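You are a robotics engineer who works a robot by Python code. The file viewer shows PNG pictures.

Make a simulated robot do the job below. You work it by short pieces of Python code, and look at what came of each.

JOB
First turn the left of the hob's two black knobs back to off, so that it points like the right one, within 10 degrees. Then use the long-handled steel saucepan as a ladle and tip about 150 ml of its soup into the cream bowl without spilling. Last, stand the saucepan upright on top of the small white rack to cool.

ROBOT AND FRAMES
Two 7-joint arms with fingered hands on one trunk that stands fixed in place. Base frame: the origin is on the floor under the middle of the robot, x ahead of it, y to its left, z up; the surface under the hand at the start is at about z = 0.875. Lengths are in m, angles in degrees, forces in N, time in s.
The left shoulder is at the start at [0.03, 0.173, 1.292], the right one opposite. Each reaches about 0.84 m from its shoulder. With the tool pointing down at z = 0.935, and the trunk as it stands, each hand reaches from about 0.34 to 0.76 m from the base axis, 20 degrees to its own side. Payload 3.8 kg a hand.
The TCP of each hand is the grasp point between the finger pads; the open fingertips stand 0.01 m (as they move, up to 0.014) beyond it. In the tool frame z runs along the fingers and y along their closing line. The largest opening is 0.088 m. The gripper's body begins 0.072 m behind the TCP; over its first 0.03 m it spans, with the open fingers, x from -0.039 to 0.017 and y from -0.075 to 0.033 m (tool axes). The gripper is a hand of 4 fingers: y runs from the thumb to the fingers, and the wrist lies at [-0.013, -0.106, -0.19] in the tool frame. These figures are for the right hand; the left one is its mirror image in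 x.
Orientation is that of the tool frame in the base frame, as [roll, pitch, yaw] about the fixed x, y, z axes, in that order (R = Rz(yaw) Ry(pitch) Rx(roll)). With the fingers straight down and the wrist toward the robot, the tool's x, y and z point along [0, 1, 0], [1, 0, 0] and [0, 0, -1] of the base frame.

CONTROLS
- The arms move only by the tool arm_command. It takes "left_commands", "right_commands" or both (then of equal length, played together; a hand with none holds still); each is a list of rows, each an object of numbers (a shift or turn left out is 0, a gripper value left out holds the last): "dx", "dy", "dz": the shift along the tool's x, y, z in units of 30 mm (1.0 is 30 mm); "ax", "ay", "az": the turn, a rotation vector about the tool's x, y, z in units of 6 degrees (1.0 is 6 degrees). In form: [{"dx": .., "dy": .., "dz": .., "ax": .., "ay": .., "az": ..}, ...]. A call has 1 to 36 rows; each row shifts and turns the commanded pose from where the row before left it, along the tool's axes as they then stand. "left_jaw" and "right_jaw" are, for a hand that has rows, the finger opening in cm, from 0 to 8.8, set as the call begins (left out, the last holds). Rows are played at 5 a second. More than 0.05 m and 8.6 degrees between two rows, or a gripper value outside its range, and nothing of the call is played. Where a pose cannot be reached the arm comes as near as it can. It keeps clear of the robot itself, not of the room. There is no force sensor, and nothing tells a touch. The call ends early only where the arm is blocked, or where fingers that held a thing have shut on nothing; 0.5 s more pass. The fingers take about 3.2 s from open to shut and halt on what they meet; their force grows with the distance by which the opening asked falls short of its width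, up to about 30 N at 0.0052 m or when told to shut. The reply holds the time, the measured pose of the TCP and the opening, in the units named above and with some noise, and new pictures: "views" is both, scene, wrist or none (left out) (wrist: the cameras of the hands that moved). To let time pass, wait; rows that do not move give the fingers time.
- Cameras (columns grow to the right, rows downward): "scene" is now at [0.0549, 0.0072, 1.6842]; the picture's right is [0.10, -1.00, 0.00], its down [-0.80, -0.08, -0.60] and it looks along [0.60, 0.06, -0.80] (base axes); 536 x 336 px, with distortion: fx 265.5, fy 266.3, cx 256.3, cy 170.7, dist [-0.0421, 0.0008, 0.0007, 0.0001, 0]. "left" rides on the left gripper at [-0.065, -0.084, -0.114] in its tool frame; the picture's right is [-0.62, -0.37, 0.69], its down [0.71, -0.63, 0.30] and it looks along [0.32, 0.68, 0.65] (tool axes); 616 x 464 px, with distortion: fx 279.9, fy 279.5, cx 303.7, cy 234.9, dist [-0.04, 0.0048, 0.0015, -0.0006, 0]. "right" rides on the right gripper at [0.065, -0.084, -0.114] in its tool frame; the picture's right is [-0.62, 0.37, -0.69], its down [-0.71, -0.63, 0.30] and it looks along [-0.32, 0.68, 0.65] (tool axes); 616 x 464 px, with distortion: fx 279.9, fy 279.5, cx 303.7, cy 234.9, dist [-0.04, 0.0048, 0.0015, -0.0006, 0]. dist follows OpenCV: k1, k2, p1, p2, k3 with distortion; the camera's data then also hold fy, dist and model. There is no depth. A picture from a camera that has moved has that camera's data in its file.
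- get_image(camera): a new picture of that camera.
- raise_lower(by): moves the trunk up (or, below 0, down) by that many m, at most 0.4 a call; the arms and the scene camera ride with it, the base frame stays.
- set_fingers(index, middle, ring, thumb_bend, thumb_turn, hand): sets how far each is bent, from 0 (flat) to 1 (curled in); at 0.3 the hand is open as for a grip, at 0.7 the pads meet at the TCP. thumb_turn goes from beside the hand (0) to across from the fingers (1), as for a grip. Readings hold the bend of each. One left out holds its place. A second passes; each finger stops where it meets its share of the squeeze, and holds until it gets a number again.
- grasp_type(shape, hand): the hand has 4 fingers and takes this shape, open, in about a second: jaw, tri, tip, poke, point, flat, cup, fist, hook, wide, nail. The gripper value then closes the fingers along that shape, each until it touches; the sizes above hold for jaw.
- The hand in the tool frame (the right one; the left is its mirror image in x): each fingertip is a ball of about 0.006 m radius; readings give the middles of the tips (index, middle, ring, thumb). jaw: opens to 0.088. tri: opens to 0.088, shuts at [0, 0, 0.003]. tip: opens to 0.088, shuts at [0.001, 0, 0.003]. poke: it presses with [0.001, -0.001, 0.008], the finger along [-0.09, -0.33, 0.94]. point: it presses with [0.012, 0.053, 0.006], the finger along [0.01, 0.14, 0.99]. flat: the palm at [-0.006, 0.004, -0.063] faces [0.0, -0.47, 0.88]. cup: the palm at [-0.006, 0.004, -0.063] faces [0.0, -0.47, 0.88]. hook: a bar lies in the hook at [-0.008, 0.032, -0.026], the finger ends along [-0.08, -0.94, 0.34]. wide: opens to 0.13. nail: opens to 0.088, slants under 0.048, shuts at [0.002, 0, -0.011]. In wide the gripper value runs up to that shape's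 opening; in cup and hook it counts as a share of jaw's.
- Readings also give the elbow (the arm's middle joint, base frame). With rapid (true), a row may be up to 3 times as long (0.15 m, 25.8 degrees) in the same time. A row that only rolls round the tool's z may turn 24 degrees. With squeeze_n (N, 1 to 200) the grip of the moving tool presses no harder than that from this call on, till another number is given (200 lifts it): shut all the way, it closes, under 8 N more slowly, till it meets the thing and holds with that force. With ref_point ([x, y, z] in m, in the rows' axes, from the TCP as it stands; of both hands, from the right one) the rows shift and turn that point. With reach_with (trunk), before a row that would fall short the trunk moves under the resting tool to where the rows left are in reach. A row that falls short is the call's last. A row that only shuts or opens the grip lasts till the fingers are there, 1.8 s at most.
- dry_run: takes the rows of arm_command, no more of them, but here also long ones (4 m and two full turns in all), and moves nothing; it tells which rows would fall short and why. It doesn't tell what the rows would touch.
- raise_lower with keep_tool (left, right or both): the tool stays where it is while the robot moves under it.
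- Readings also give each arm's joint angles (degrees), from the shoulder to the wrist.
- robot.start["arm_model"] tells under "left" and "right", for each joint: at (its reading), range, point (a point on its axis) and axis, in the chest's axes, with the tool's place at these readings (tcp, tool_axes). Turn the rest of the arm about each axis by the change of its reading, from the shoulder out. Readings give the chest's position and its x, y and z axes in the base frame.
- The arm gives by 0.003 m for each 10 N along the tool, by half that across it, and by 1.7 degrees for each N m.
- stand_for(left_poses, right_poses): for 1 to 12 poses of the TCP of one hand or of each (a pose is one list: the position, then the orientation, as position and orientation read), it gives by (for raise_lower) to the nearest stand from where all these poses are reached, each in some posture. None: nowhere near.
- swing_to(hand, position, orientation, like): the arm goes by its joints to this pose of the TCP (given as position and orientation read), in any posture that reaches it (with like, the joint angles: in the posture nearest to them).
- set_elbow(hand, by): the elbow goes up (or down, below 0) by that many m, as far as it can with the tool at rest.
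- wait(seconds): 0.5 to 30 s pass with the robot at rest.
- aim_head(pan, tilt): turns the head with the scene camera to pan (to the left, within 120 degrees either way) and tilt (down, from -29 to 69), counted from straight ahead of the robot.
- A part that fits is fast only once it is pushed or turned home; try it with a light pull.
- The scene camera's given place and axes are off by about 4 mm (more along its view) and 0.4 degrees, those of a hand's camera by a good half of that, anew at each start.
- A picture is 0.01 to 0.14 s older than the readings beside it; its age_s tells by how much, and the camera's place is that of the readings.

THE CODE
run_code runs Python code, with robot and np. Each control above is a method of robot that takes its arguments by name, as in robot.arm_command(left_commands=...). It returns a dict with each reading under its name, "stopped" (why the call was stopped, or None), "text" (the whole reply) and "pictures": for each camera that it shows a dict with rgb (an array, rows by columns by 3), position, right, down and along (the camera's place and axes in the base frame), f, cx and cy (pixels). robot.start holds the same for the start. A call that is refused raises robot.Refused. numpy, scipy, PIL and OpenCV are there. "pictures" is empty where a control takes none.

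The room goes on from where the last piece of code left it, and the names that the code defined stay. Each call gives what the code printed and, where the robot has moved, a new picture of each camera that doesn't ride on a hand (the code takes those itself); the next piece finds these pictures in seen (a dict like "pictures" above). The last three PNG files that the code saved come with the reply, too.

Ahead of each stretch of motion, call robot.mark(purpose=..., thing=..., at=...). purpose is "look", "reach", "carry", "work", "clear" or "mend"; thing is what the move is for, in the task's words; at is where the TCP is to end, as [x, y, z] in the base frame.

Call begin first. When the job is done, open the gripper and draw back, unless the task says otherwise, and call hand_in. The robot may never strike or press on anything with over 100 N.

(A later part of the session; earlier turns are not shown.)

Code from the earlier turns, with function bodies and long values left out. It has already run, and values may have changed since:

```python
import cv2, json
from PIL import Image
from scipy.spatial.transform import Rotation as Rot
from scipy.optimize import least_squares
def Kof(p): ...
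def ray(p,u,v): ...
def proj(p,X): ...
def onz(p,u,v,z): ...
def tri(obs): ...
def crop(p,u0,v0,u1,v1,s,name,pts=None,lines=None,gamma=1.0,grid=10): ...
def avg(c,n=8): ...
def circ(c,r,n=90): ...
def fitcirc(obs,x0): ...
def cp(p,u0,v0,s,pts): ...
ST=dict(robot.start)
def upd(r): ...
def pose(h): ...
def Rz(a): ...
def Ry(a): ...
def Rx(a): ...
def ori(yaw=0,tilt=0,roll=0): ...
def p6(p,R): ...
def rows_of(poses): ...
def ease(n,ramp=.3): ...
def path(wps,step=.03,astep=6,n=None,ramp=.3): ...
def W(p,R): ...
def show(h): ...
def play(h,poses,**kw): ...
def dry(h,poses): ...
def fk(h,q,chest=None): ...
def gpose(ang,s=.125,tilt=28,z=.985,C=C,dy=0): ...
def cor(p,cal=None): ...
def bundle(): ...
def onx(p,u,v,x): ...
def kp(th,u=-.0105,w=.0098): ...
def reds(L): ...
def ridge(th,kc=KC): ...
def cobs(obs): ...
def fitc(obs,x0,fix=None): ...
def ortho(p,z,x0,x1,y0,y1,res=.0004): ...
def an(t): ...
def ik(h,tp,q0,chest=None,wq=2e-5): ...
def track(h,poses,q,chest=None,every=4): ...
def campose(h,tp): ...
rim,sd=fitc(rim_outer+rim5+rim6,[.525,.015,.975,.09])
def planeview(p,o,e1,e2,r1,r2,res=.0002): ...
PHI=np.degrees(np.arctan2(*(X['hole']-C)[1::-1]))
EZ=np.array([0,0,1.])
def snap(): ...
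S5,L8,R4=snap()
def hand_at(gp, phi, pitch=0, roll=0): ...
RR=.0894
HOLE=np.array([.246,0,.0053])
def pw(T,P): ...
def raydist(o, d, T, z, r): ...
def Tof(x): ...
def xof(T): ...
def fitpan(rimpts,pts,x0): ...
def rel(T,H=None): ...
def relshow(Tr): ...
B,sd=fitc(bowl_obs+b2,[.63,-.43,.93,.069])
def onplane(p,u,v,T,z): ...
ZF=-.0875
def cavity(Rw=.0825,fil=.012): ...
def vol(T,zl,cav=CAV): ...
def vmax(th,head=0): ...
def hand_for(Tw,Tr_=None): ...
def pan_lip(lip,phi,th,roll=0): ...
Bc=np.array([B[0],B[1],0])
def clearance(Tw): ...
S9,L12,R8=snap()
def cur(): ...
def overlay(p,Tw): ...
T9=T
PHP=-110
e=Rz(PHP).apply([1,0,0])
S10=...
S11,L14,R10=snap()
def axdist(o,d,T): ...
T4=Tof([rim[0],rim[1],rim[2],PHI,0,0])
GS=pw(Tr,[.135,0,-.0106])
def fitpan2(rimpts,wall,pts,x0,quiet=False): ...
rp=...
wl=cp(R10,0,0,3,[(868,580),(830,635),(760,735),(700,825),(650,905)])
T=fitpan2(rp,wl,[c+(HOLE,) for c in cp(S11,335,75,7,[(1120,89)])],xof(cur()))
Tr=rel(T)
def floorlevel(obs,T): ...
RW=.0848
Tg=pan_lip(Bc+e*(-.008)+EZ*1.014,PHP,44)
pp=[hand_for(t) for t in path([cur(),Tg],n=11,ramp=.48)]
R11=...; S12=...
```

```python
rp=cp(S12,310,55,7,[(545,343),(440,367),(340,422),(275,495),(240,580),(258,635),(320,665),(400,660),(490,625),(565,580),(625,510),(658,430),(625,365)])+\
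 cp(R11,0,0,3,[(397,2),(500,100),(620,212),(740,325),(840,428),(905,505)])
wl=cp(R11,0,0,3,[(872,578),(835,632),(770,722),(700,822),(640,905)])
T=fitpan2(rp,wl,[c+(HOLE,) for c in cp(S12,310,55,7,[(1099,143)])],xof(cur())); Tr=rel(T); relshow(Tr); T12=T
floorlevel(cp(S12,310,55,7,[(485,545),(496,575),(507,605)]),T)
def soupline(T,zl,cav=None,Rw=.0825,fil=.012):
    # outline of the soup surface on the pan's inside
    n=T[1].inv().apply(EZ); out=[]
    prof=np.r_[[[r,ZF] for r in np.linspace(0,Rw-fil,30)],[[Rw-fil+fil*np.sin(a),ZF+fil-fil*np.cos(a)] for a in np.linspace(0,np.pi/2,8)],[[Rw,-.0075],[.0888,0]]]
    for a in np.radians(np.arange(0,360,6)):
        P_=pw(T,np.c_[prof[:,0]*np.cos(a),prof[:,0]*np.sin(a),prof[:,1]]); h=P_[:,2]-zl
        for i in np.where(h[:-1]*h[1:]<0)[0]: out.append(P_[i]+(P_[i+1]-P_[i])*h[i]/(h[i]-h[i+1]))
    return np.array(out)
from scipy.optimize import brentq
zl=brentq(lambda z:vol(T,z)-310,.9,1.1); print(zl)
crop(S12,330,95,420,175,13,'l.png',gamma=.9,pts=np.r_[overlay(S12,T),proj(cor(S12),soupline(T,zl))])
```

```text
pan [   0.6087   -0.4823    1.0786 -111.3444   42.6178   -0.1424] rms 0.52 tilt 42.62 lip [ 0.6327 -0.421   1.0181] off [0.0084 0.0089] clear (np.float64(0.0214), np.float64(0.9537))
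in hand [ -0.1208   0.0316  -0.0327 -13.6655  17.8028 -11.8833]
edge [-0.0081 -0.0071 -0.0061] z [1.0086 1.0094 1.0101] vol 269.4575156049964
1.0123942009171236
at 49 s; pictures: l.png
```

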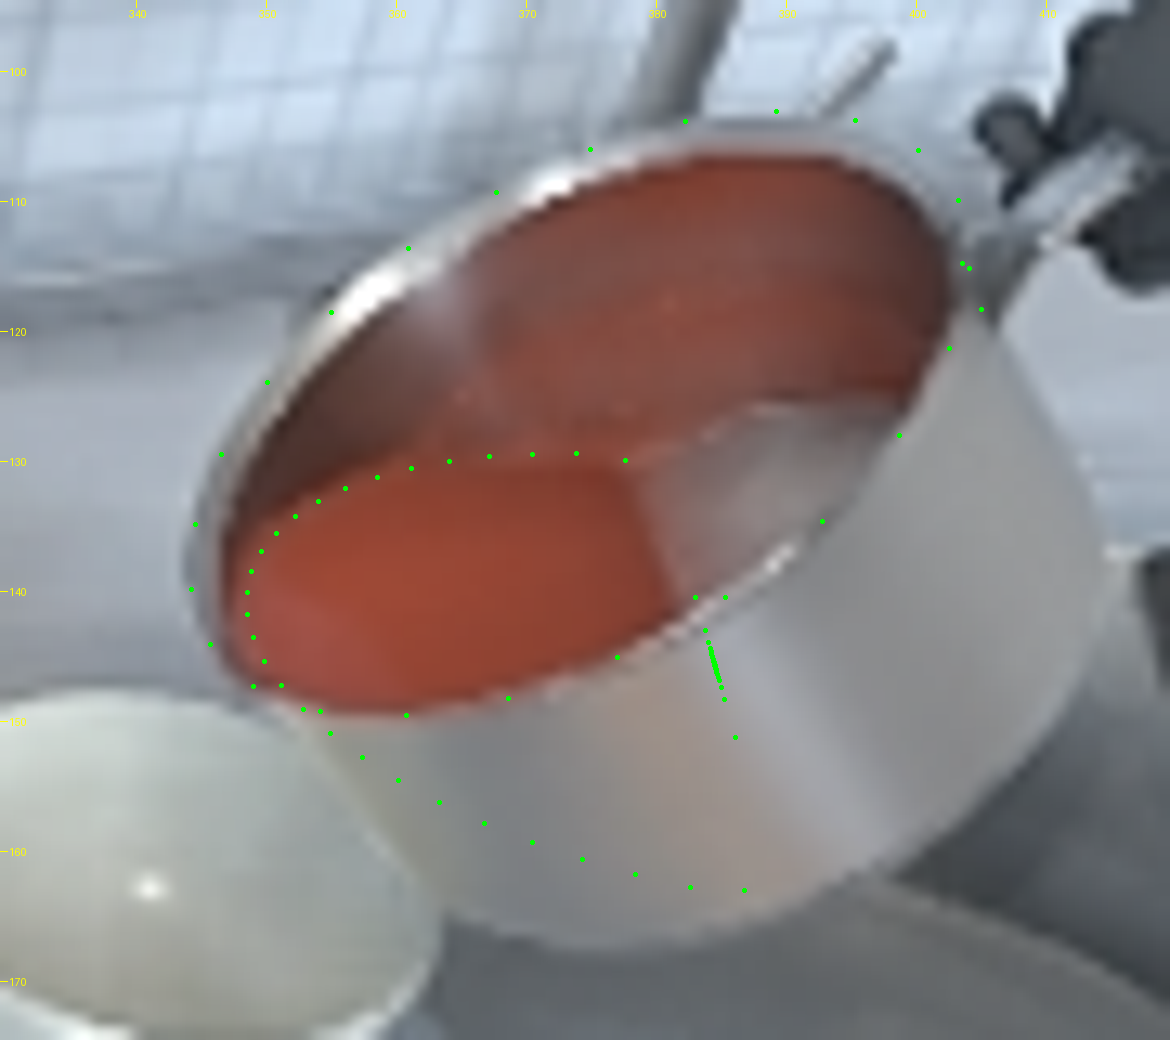

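```python
PHP=-111; e=Rz(PHP).apply([1,0,0])
Tg=pan_lip(Bc+e*(-.009)+EZ*1.002,PHP,51); print(clearance(Tg))
pp=[hand_for(t) for t in path([cur(),Tg],n=11,ramp=.35)]
robot.mark(purpose='work',thing='soup into the cream bowl',at=list(map(float,pp[-1][0])))
r=play('right',pp,views='scene'); print(an(ST['right_fingertips']))
Sa=r['pictures']['scene']; Sa['cam']='scene'
S13,L16,R12=snap(); print(xof(cur()))
crop(R12,0,0,420,400,3,'r.png',grid=20)
crop(S13,310,55,500,195,7,'s.png',gamma=.9)
crop(Sa,310,120,385,195,9,'a.png'); crop(L16,445,0,520,75,9,'b.png')
Image.fromarray(np.hstack([np.array(Image.open(n)) for n in('a.png','b.png')])).save('l.png')
import os; os.remove('a.png'); os.remove('b.png')
```

```text
(np.float64(0.013), np.float64(0.948))
err mm [-0.0906 -0.7619 -0.613 ] deg [-0.2829  0.0787 -0.3362]
right t 52.0 [0.5932, -0.5844, 1.1247] [152.4, 34.8, 89.5] w 0.0253 bend [0.99, 1.0, 0.94, 0.96, 0.81] 
  q [62.9, 33.1, 40.5, 77.0, 6.2, 1.8, -85.2] elbow [0.139, -0.4153, 1.3059] chest [0.0008, -0.0006, 1.1221] 
  tips [[0.0043, -0.0051, -0.0466], [-0.0078, -0.0061, -0.0478], [-0.0202, -0.0162, -0.0426], [0.0168, 0.0249, -0.0246]]
[[ 0.0043 -0.0003  0.0188]
 [-0.0078 -0.0017  0.0182]
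 [-0.0202 -0.0082  0.0275]
 [ 0.0168  0.0365  0.024 ]]
[   0.6078   -0.4752    1.0703 -111.3721   51.2922    0.0461]
at 54 s; pictures: scene, r.png, s.png, l.png
```

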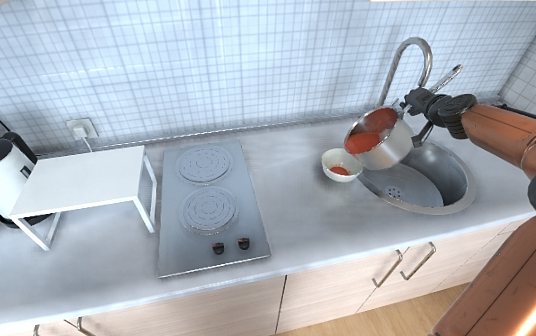

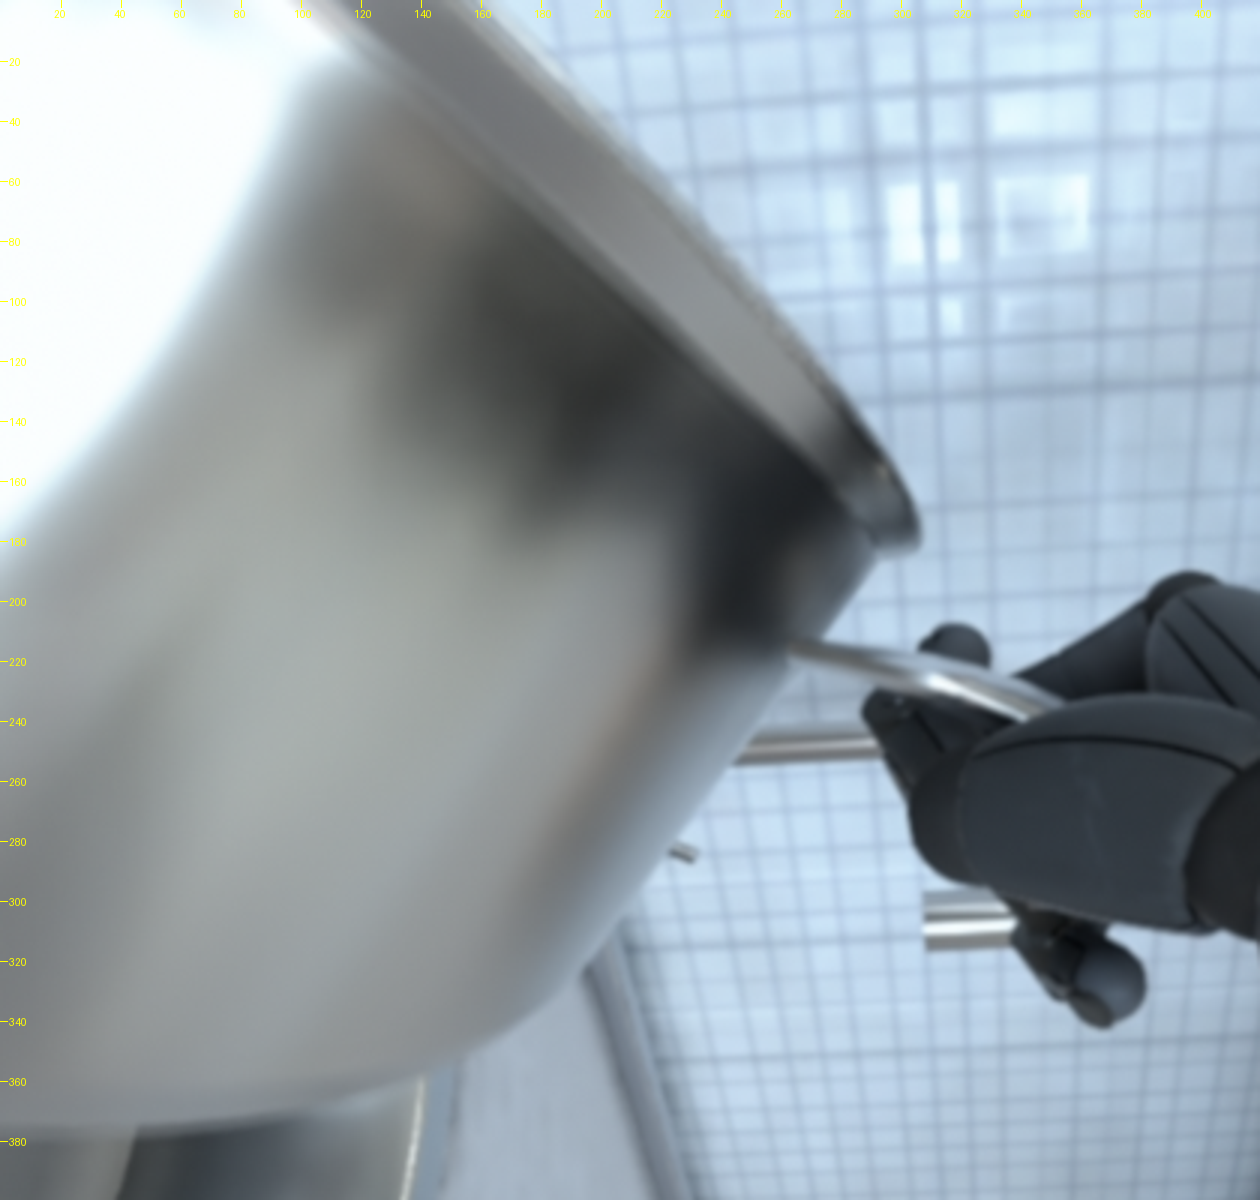

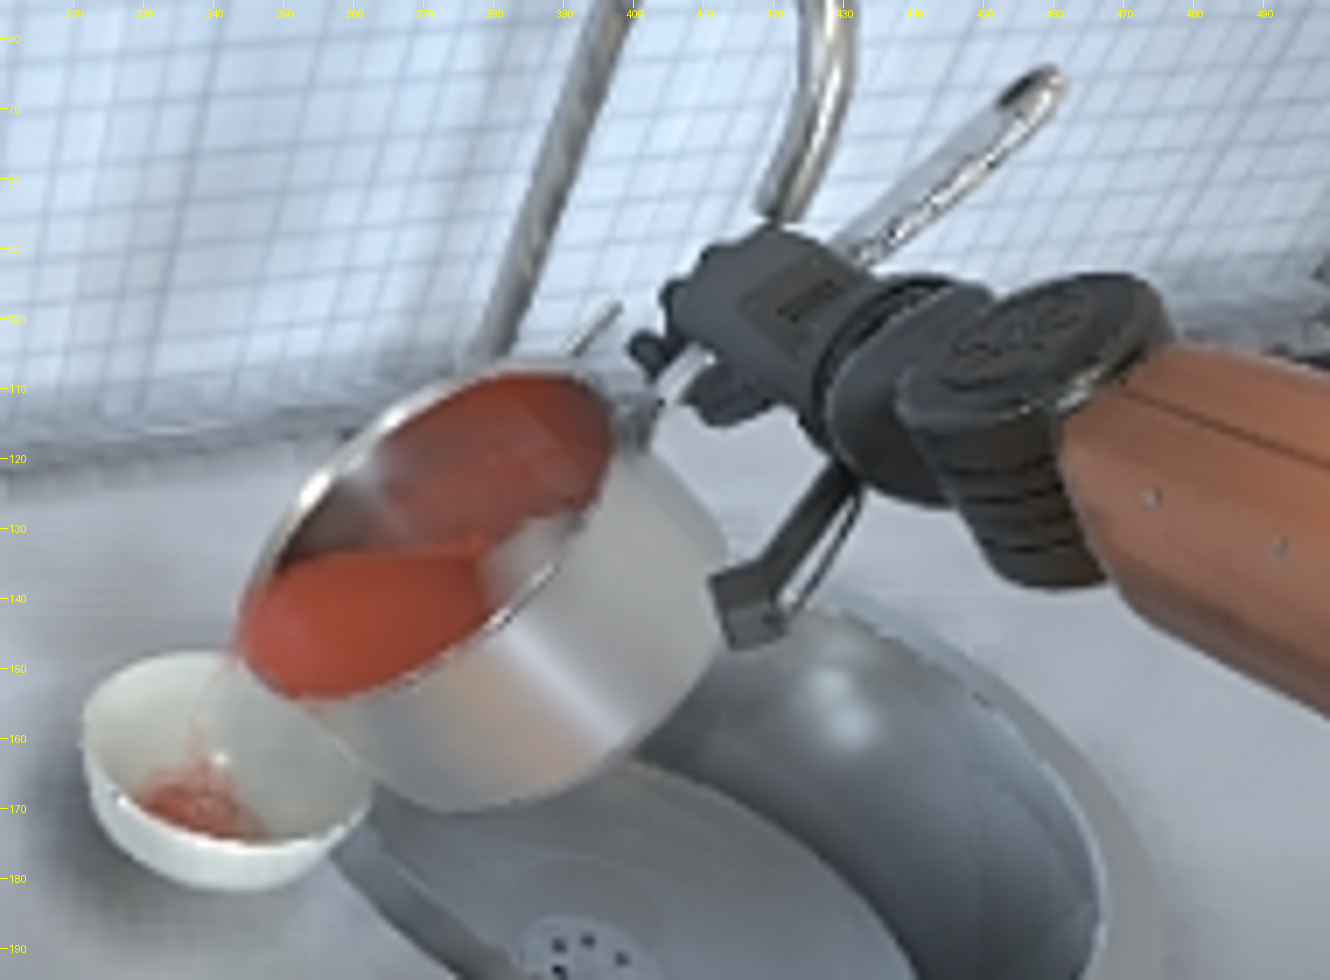

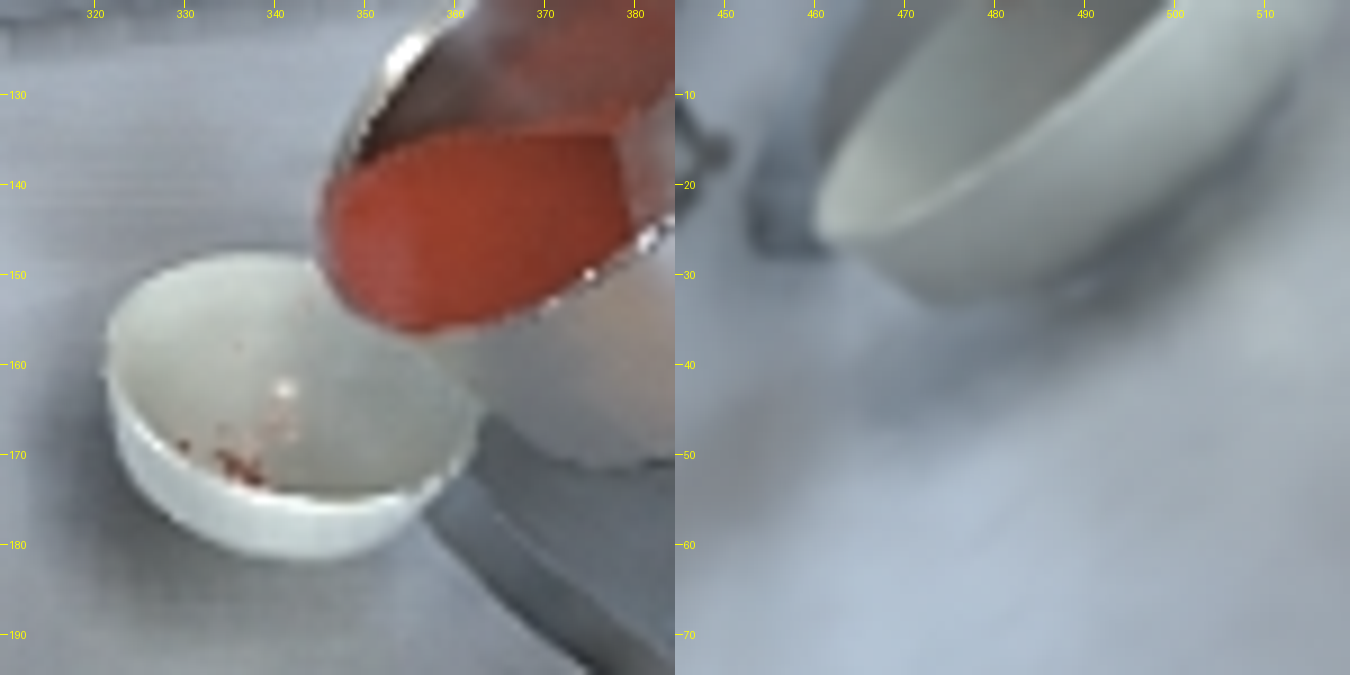

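```python
S14,L17,R13=snap()
crop(R13,0,0,420,400,3,'r.png',grid=20)
crop(S14,310,55,500,195,7,'s.png',gamma=.9)
crop(S14,310,125,385,195,15,'l.png')
```

```text
at 60 s; pictures: r.png, s.png, l.png
```

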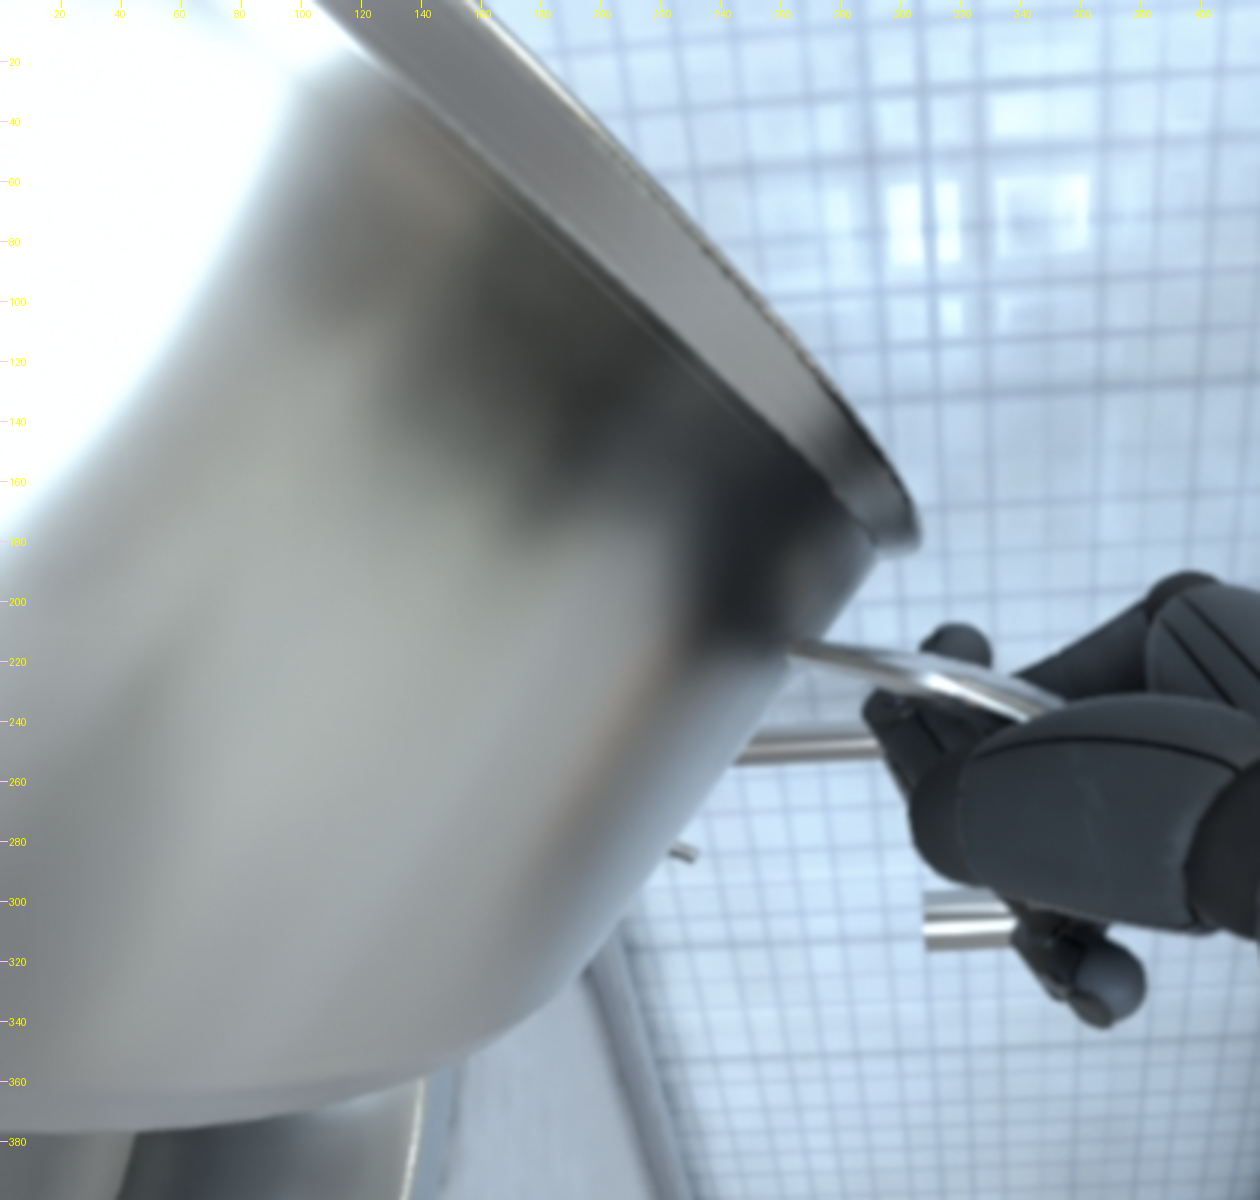

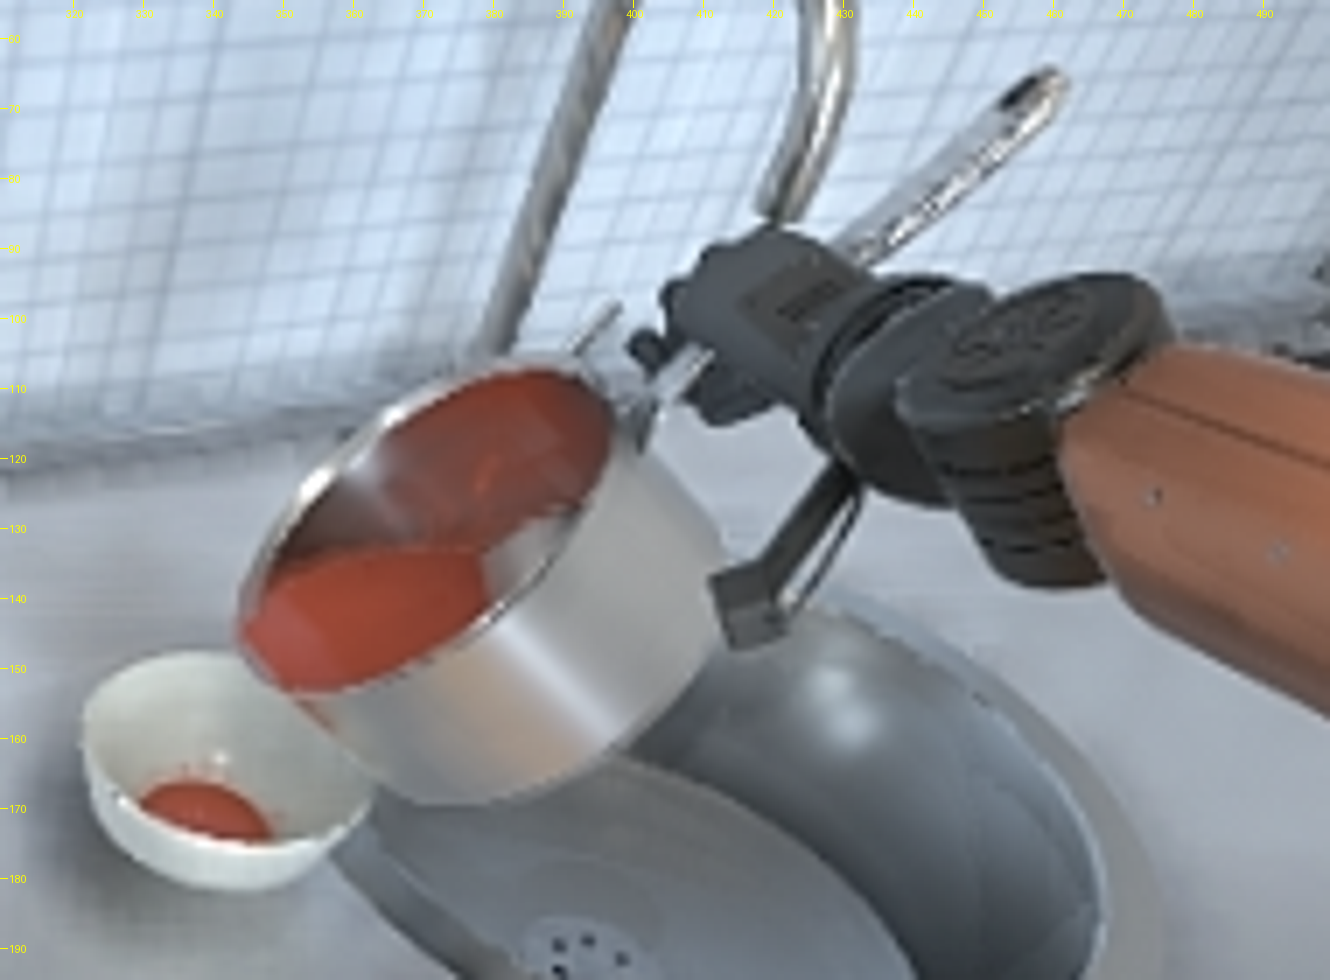

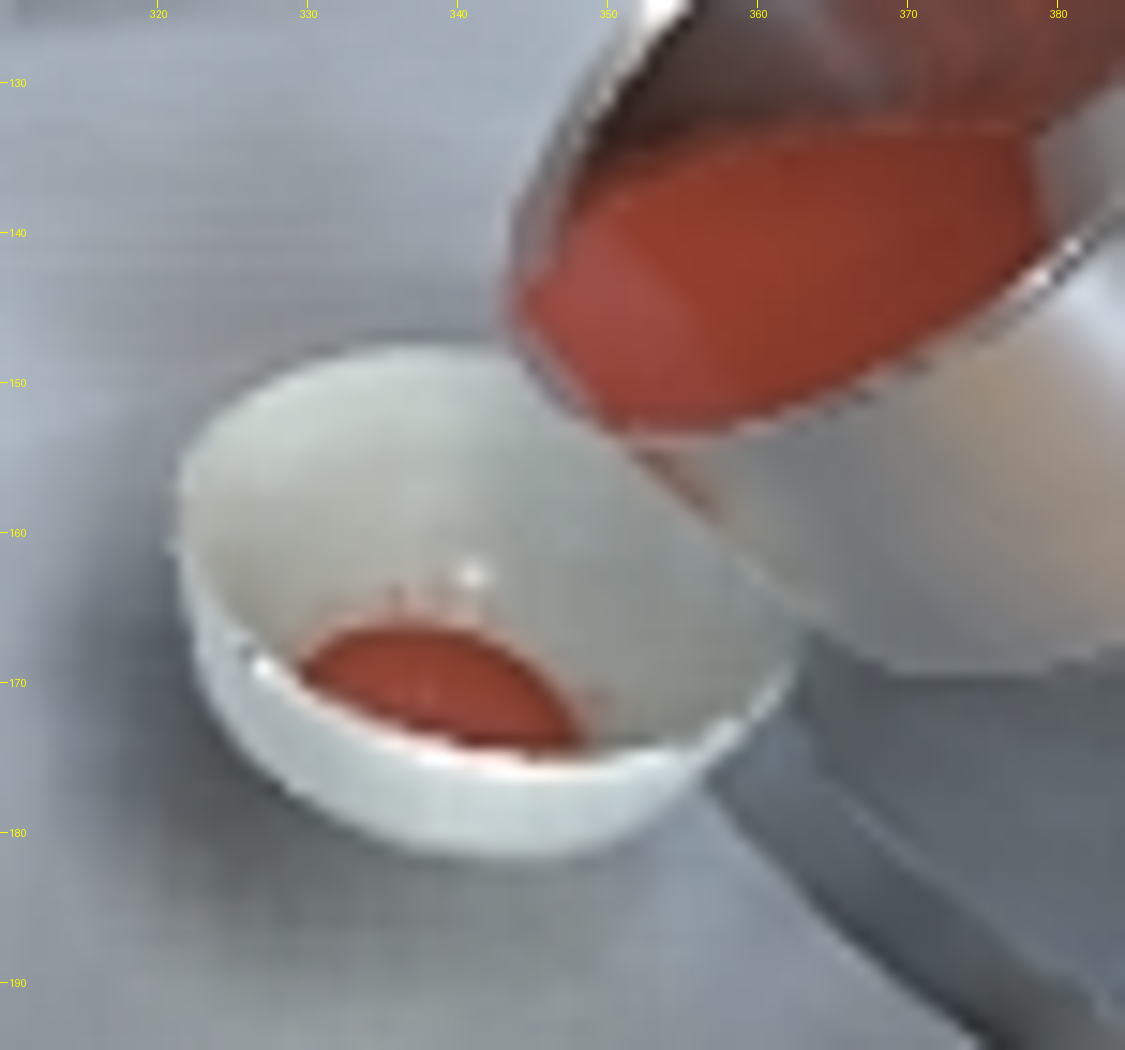

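```python
rp=cp(S14,310,55,7,[(520,355),(420,388),(330,455),(270,535),(238,620),(258,672),(320,695),(400,678),(480,632),(550,568),(600,485),(618,410),(585,365)])+\
 cp(R13,0,0,3,[(474,2),(560,88),(660,195),(760,310),(850,415),(905,490)])
wl=cp(R13,0,0,3,[(865,578),(825,632),(765,715),(690,820),(625,910)])
T=fitpan2(rp,wl,[c+(HOLE,) for c in cp(S14,310,55,7,[(1021,91)])],xof(cur())); Tr=rel(T); relshow(Tr); T14=T
floorlevel(cp(S14,310,125,15,[(1032,150),(1040,200),(1048,235)]),T)
print(an(pw(Tr,[[s,0,-.0106] for s in (.11,.125,.14,.16)])))
br=cp(S14,310,125,15,[(430,341),(320,360),(230,410),(180,480),(180,560),(215,635),(290,705),(400,755),(520,778),(640,772),(730,742),(790,680)])
B2,_=fitc(br,B,{2:B[2],3:B[3]}); print(B2)
pool=cp(S14,310,125,15,[(300,668),(340,638),(400,623),(460,630),(520,660),(565,705),(585,742)])
print(fitc(pool,[.62,-.43,.88,.035],{0:B2[0],1:B2[1]}),fitc(pool,[.62,-.43,.88,.035],{2:.885}))
```

```text
pan [   0.605    -0.4723    1.0711 -108.6167   50.5802   -4.4263] rms 0.51 tilt 50.72 lip [ 0.6281 -0.4206  1.0019] off [0.0039 0.0093] clear (np.float64(0.013), np.float64(0.9475))
in hand [ -0.1227   0.0287  -0.0304 -12.0247  16.7699 -14.7037]
edge [-0.0119 -0.0134 -0.0139] z [1.0026 1.0024 1.0026] vol 256.383585656988
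[[ 0.0174  0.0115  0.0154]
 [ 0.0033  0.0085  0.0111]
 [-0.0107  0.0055  0.0068]
 [-0.0294  0.0015  0.001 ]]
[ 0.6232 -0.43    0.9346  0.0691]
(array([ 0.6232, -0.43  ,  0.8809,  0.0332]), np.float64(0.1373691006689239)) (array([ 0.6195, -0.4276,  0.885 ,  0.033 ]), np.float64(0.12834343957358058))
at 60 s; pictures: none, as the robot has not moved
```

```python
def lipof(T):
    rimw=pw(T,circ([0,0,0],RR,1440)); return rimw[rimw[:,2].argmin()]
def tiltof(T): return np.degrees(np.arccos(T[1].apply(EZ)[2]))
def tipped(T,th,lipxy,lipz):
    n=T[1].apply(EZ); ax=np.cross(EZ,n); ax/=np.linalg.norm(ax); D=Rot.from_rotvec(ax*np.radians(th-tiltof(T)))
    return (np.r_[lipxy,lipz]+D.apply(T[0]-lipof(T)),D*T[1])
Tg=tipped(cur(),58,B2[:2]+[.003,.009],.996); print(clearance(Tg))
pp=[hand_for(t) for t in path([cur(),Tg],n=14,ramp=.25)]
robot.mark(purpose='work',thing='soup into the cream bowl',at=list(map(float,pp[-1][0])))
r=play('right',pp,views='scene'); print(an(ST['right_fingertips']))
Sa=r['pictures']['scene']; Sa['cam']='scene'
seq=[Sa]+[robot.get_image(camera='scene')['pictures']['scene'] for i in range(5)]
def strip(seq,name,box=(310,120,385,195),s=6):
    a=[np.array(Image.fromarray(p['rgb']).crop(box).resize(((box[2]-box[0])*s,(box[3]-box[1])*s),Image.BICUBIC)) for p in seq]
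    Image.fromarray(np.vstack([np.hstack(a[:3]),np.hstack(a[3:])])).save(name)
strip(seq,'l.png')
upd(robot.wait(seconds=1.5)); show('right')
S15,L18,R14=snap(); print(xof(cur()))
crop(R14,0,0,420,400,3,'r.png',grid=20)
crop(S15,310,55,500,195,7,'s.png',gamma=.9)
```

```text
(np.float64(0.0163), np.float64(0.9516))
err mm [ 0.5119 -0.1487  1.3854] deg [-0.1968 -0.1672  0.0222]
right t 63.2 [0.5984, -0.5694, 1.1399] [156.1, 41.6, 91.8] w 0.0255 bend [1.0, 1.0, 0.94, 0.98, 0.81] 
  q [52.3, 28.3, 27.7, 79.3, 5.5, -0.5, -83.6] elbow [0.1529, -0.3923, 1.3293] chest [0.0009, -0.0005, 1.1221] 
  tips [[0.0037, -0.004, -0.0487], [-0.0078, -0.0061, -0.0478], [-0.0202, -0.0161, -0.0441], [0.018, 0.0259, -0.0252]]
[[ 0.0037 -0.0003  0.0164]
 [-0.0078 -0.0017  0.0182]
 [-0.0202 -0.0088  0.0261]
 [ 0.018   0.0371  0.023 ]]
right t 65.7 [0.5981, -0.569, 1.1397] [156.1, 41.5, 92.0] w 0.0257 bend [1.0, 1.0, 0.94, 0.98, 0.81] 
  q [52.4, 28.2, 27.8, 79.4, 5.5, -0.4, -83.6] elbow [0.1529, -0.3923, 1.3293] chest [0.0008, -0.0005, 1.1221] 
  tips [[0.0051, -0.0039, -0.0485], [-0.0078, -0.0061, -0.0478], [-0.0202, -0.0161, -0.0441], [0.018, 0.0259, -0.0252]]
[   0.6065   -0.4639    1.0728 -107.5854   57.8591   -5.4365]
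at 68 s; pictures: scene, l.png, r.png, s.png
```

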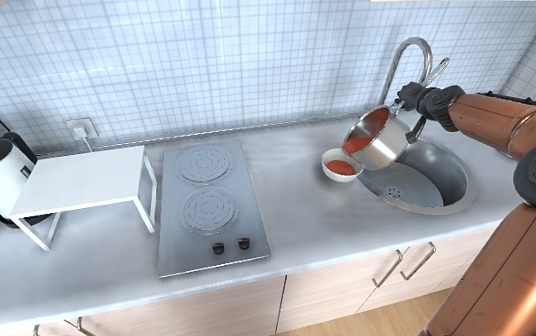

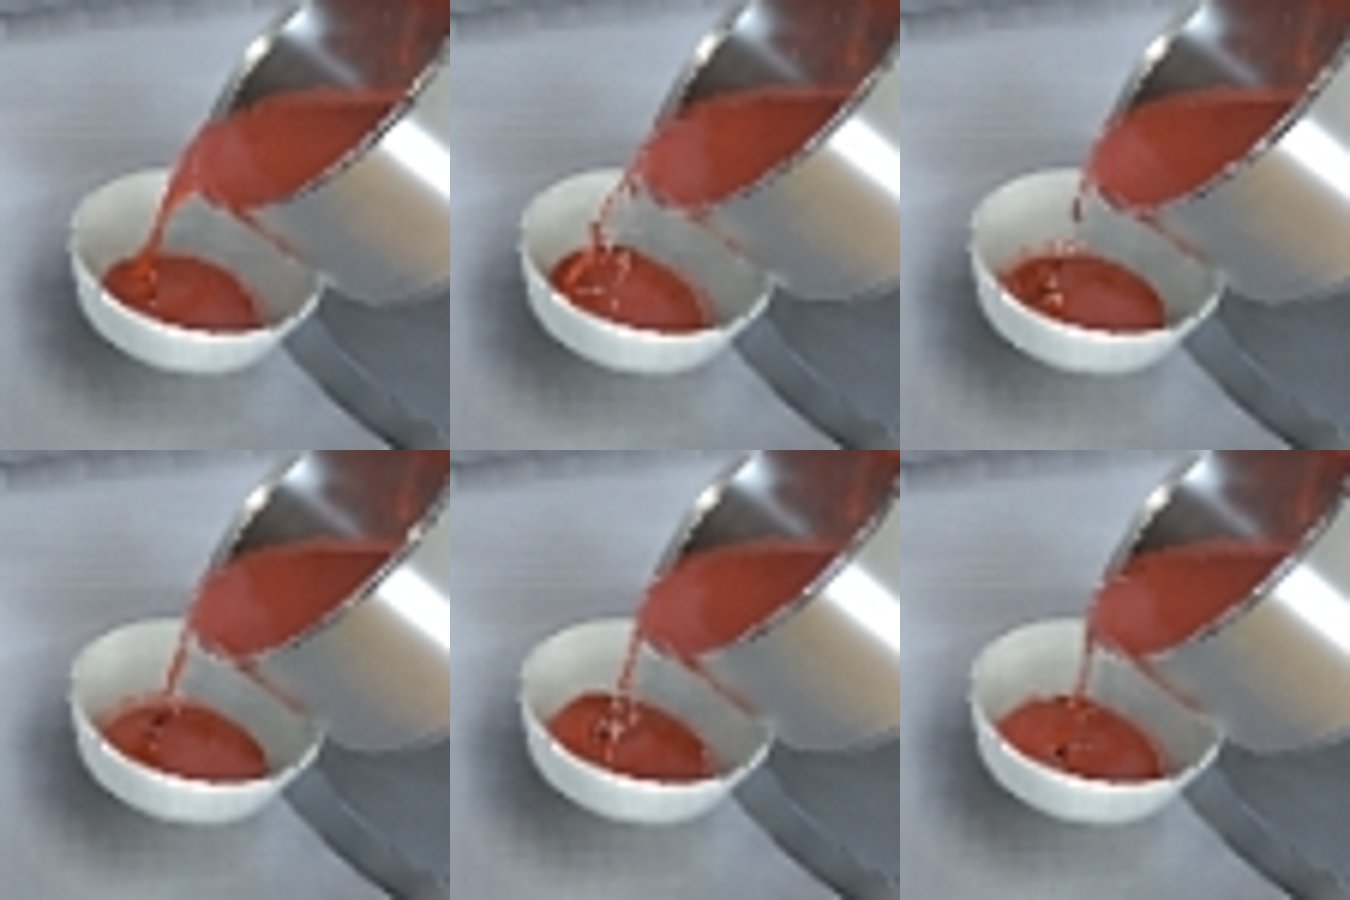

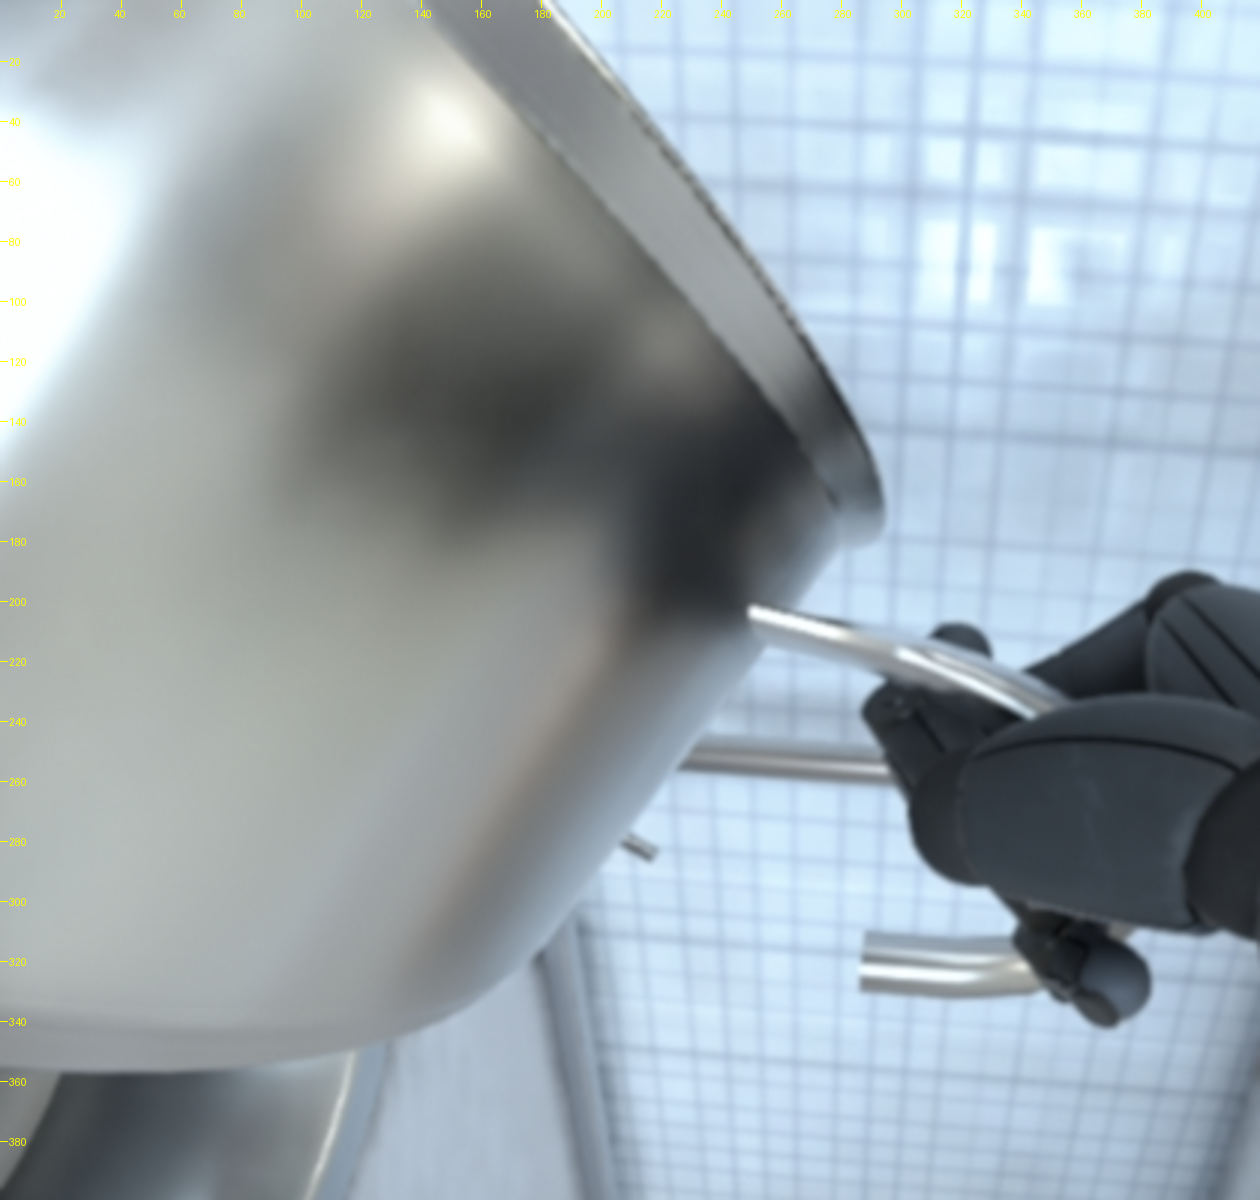

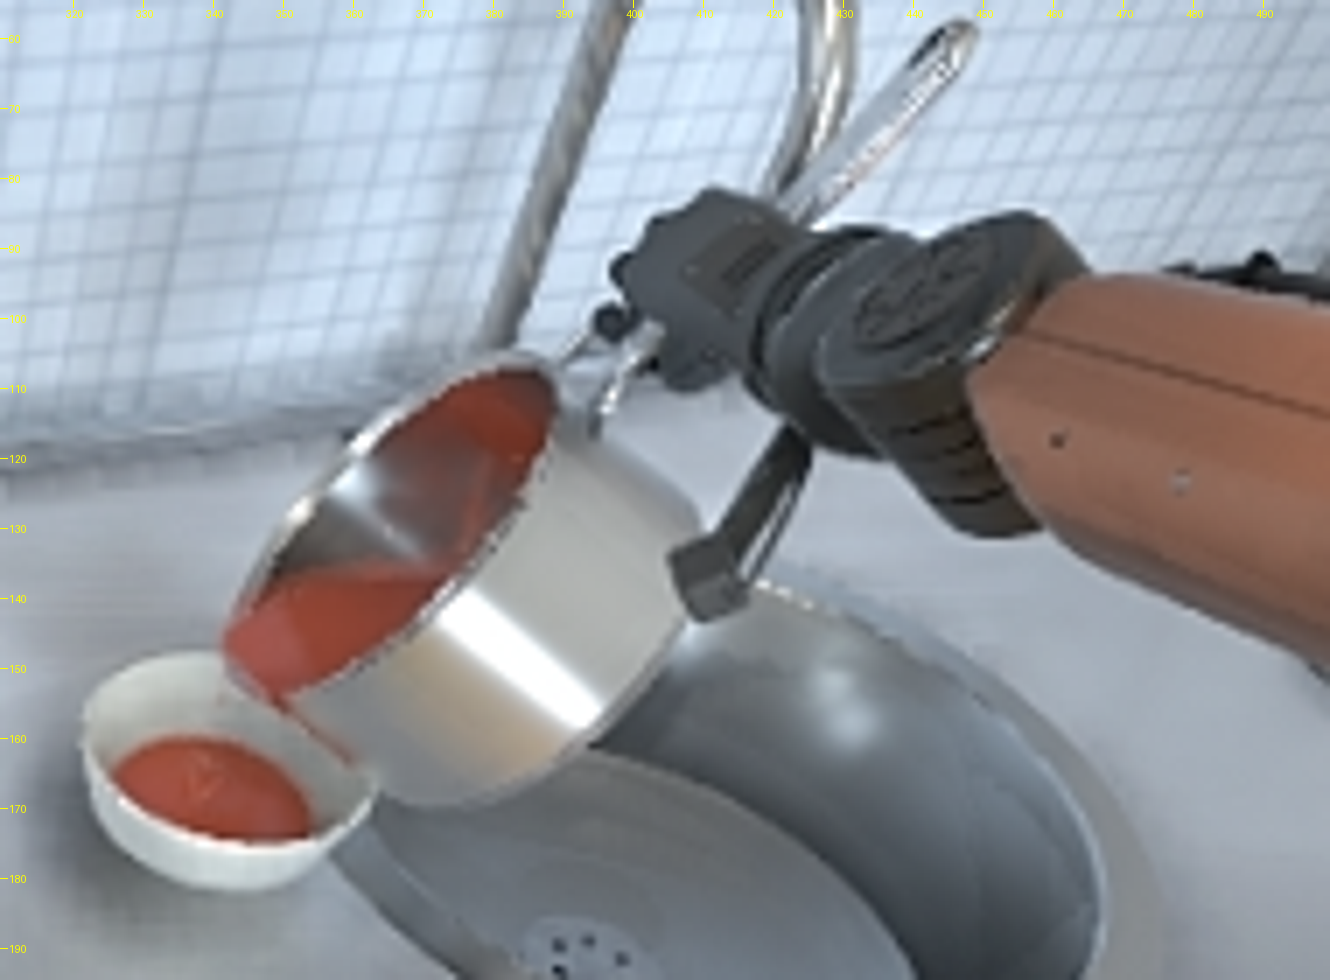

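```python
S16=avg('scene',5); S16['cam']='scene'; R15=avg('right',1); R15['cam']='right'
rp=cp(S15,310,55,7,[(510,352),(420,392),(340,455),(280,525),(232,610),(222,660),(260,698),(330,678),(410,625),(480,555),(535,470),(560,400),(548,362)])+\
 cp(R14,0,0,3,[(556,2),(630,90),(710,192),(790,305),(850,405),(882,490)])
wl=cp(R14,0,0,3,[(825,568),(770,640),(700,730),(640,815),(580,898)])
T=fitpan2(rp,wl,[c+(HOLE,) for c in cp(S15,310,55,7,[(928,47)])],xof(cur())); Tr=rel(T); relshow(Tr); T15=T
print(an(pw(Tr,[[s,0,-.0106] for s in (.11,.125,.14,.16)])), vmax(tiltof(T)), vmax(tiltof(T14)))
def pooledge(S,c0=(339,168)):
    a=S['rgb'].astype(np.float32); red=a[...,1]; out=[]
    for ang in np.radians(np.arange(-170,10,12)):
        t=np.arange(2,20,.1); u=(c0[0]+t*np.cos(ang)).astype(np.float32); v=(c0[1]+t*np.sin(ang)).astype(np.float32)
        g=cv2.remap(red,u[None],v[None],cv2.INTER_LINEAR)[0]; d=np.convolve(np.gradient(g),np.hanning(15),'same'); ok=np.where(g>125)[0]
        if len(ok)==0: continue
        j=ok[0]; lo=max(j-15,0); i=lo+np.argmax(d[lo:j+12]); out.append((S,float(u[i]),float(v[i])))
    return out
for S in (S15,S16):
    pe=pooledge(S); print(fitc(pe,[.62,-.43,.895,.05],{0:B2[0],1:B2[1]}))
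crop(S16,310,125,385,195,15,'l.png',pts=[p[1:] for p in pe])
crop(R15,0,0,420,400,3,'r.png',grid=20)
```

```text
pan [   0.6128   -0.4624    1.0662 -111.0805   57.9998   -8.3016] rms 0.4 tilt 58.37 lip [ 0.6366 -0.422   0.9901] off [0.0124 0.0079] clear (np.float64(0.0108), np.float64(0.9462))
in hand [ -0.1281   0.0353  -0.034  -13.9061  17.2455 -19.9804]
[[ 0.0241  0.0139  0.0179]
 [ 0.0102  0.0104  0.0134]
 [-0.0037  0.007   0.009 ]
 [-0.0222  0.0024  0.0031]] 156.4721462929457 254.91345795607862
(array([ 0.6232, -0.43  ,  0.8976,  0.0508]), np.float64(1.181161595419711))
(array([ 0.6232, -0.43  ,  0.8984,  0.0522]), np.float64(1.4746544677738211))
at 72 s; pictures: l.png, r.png
```

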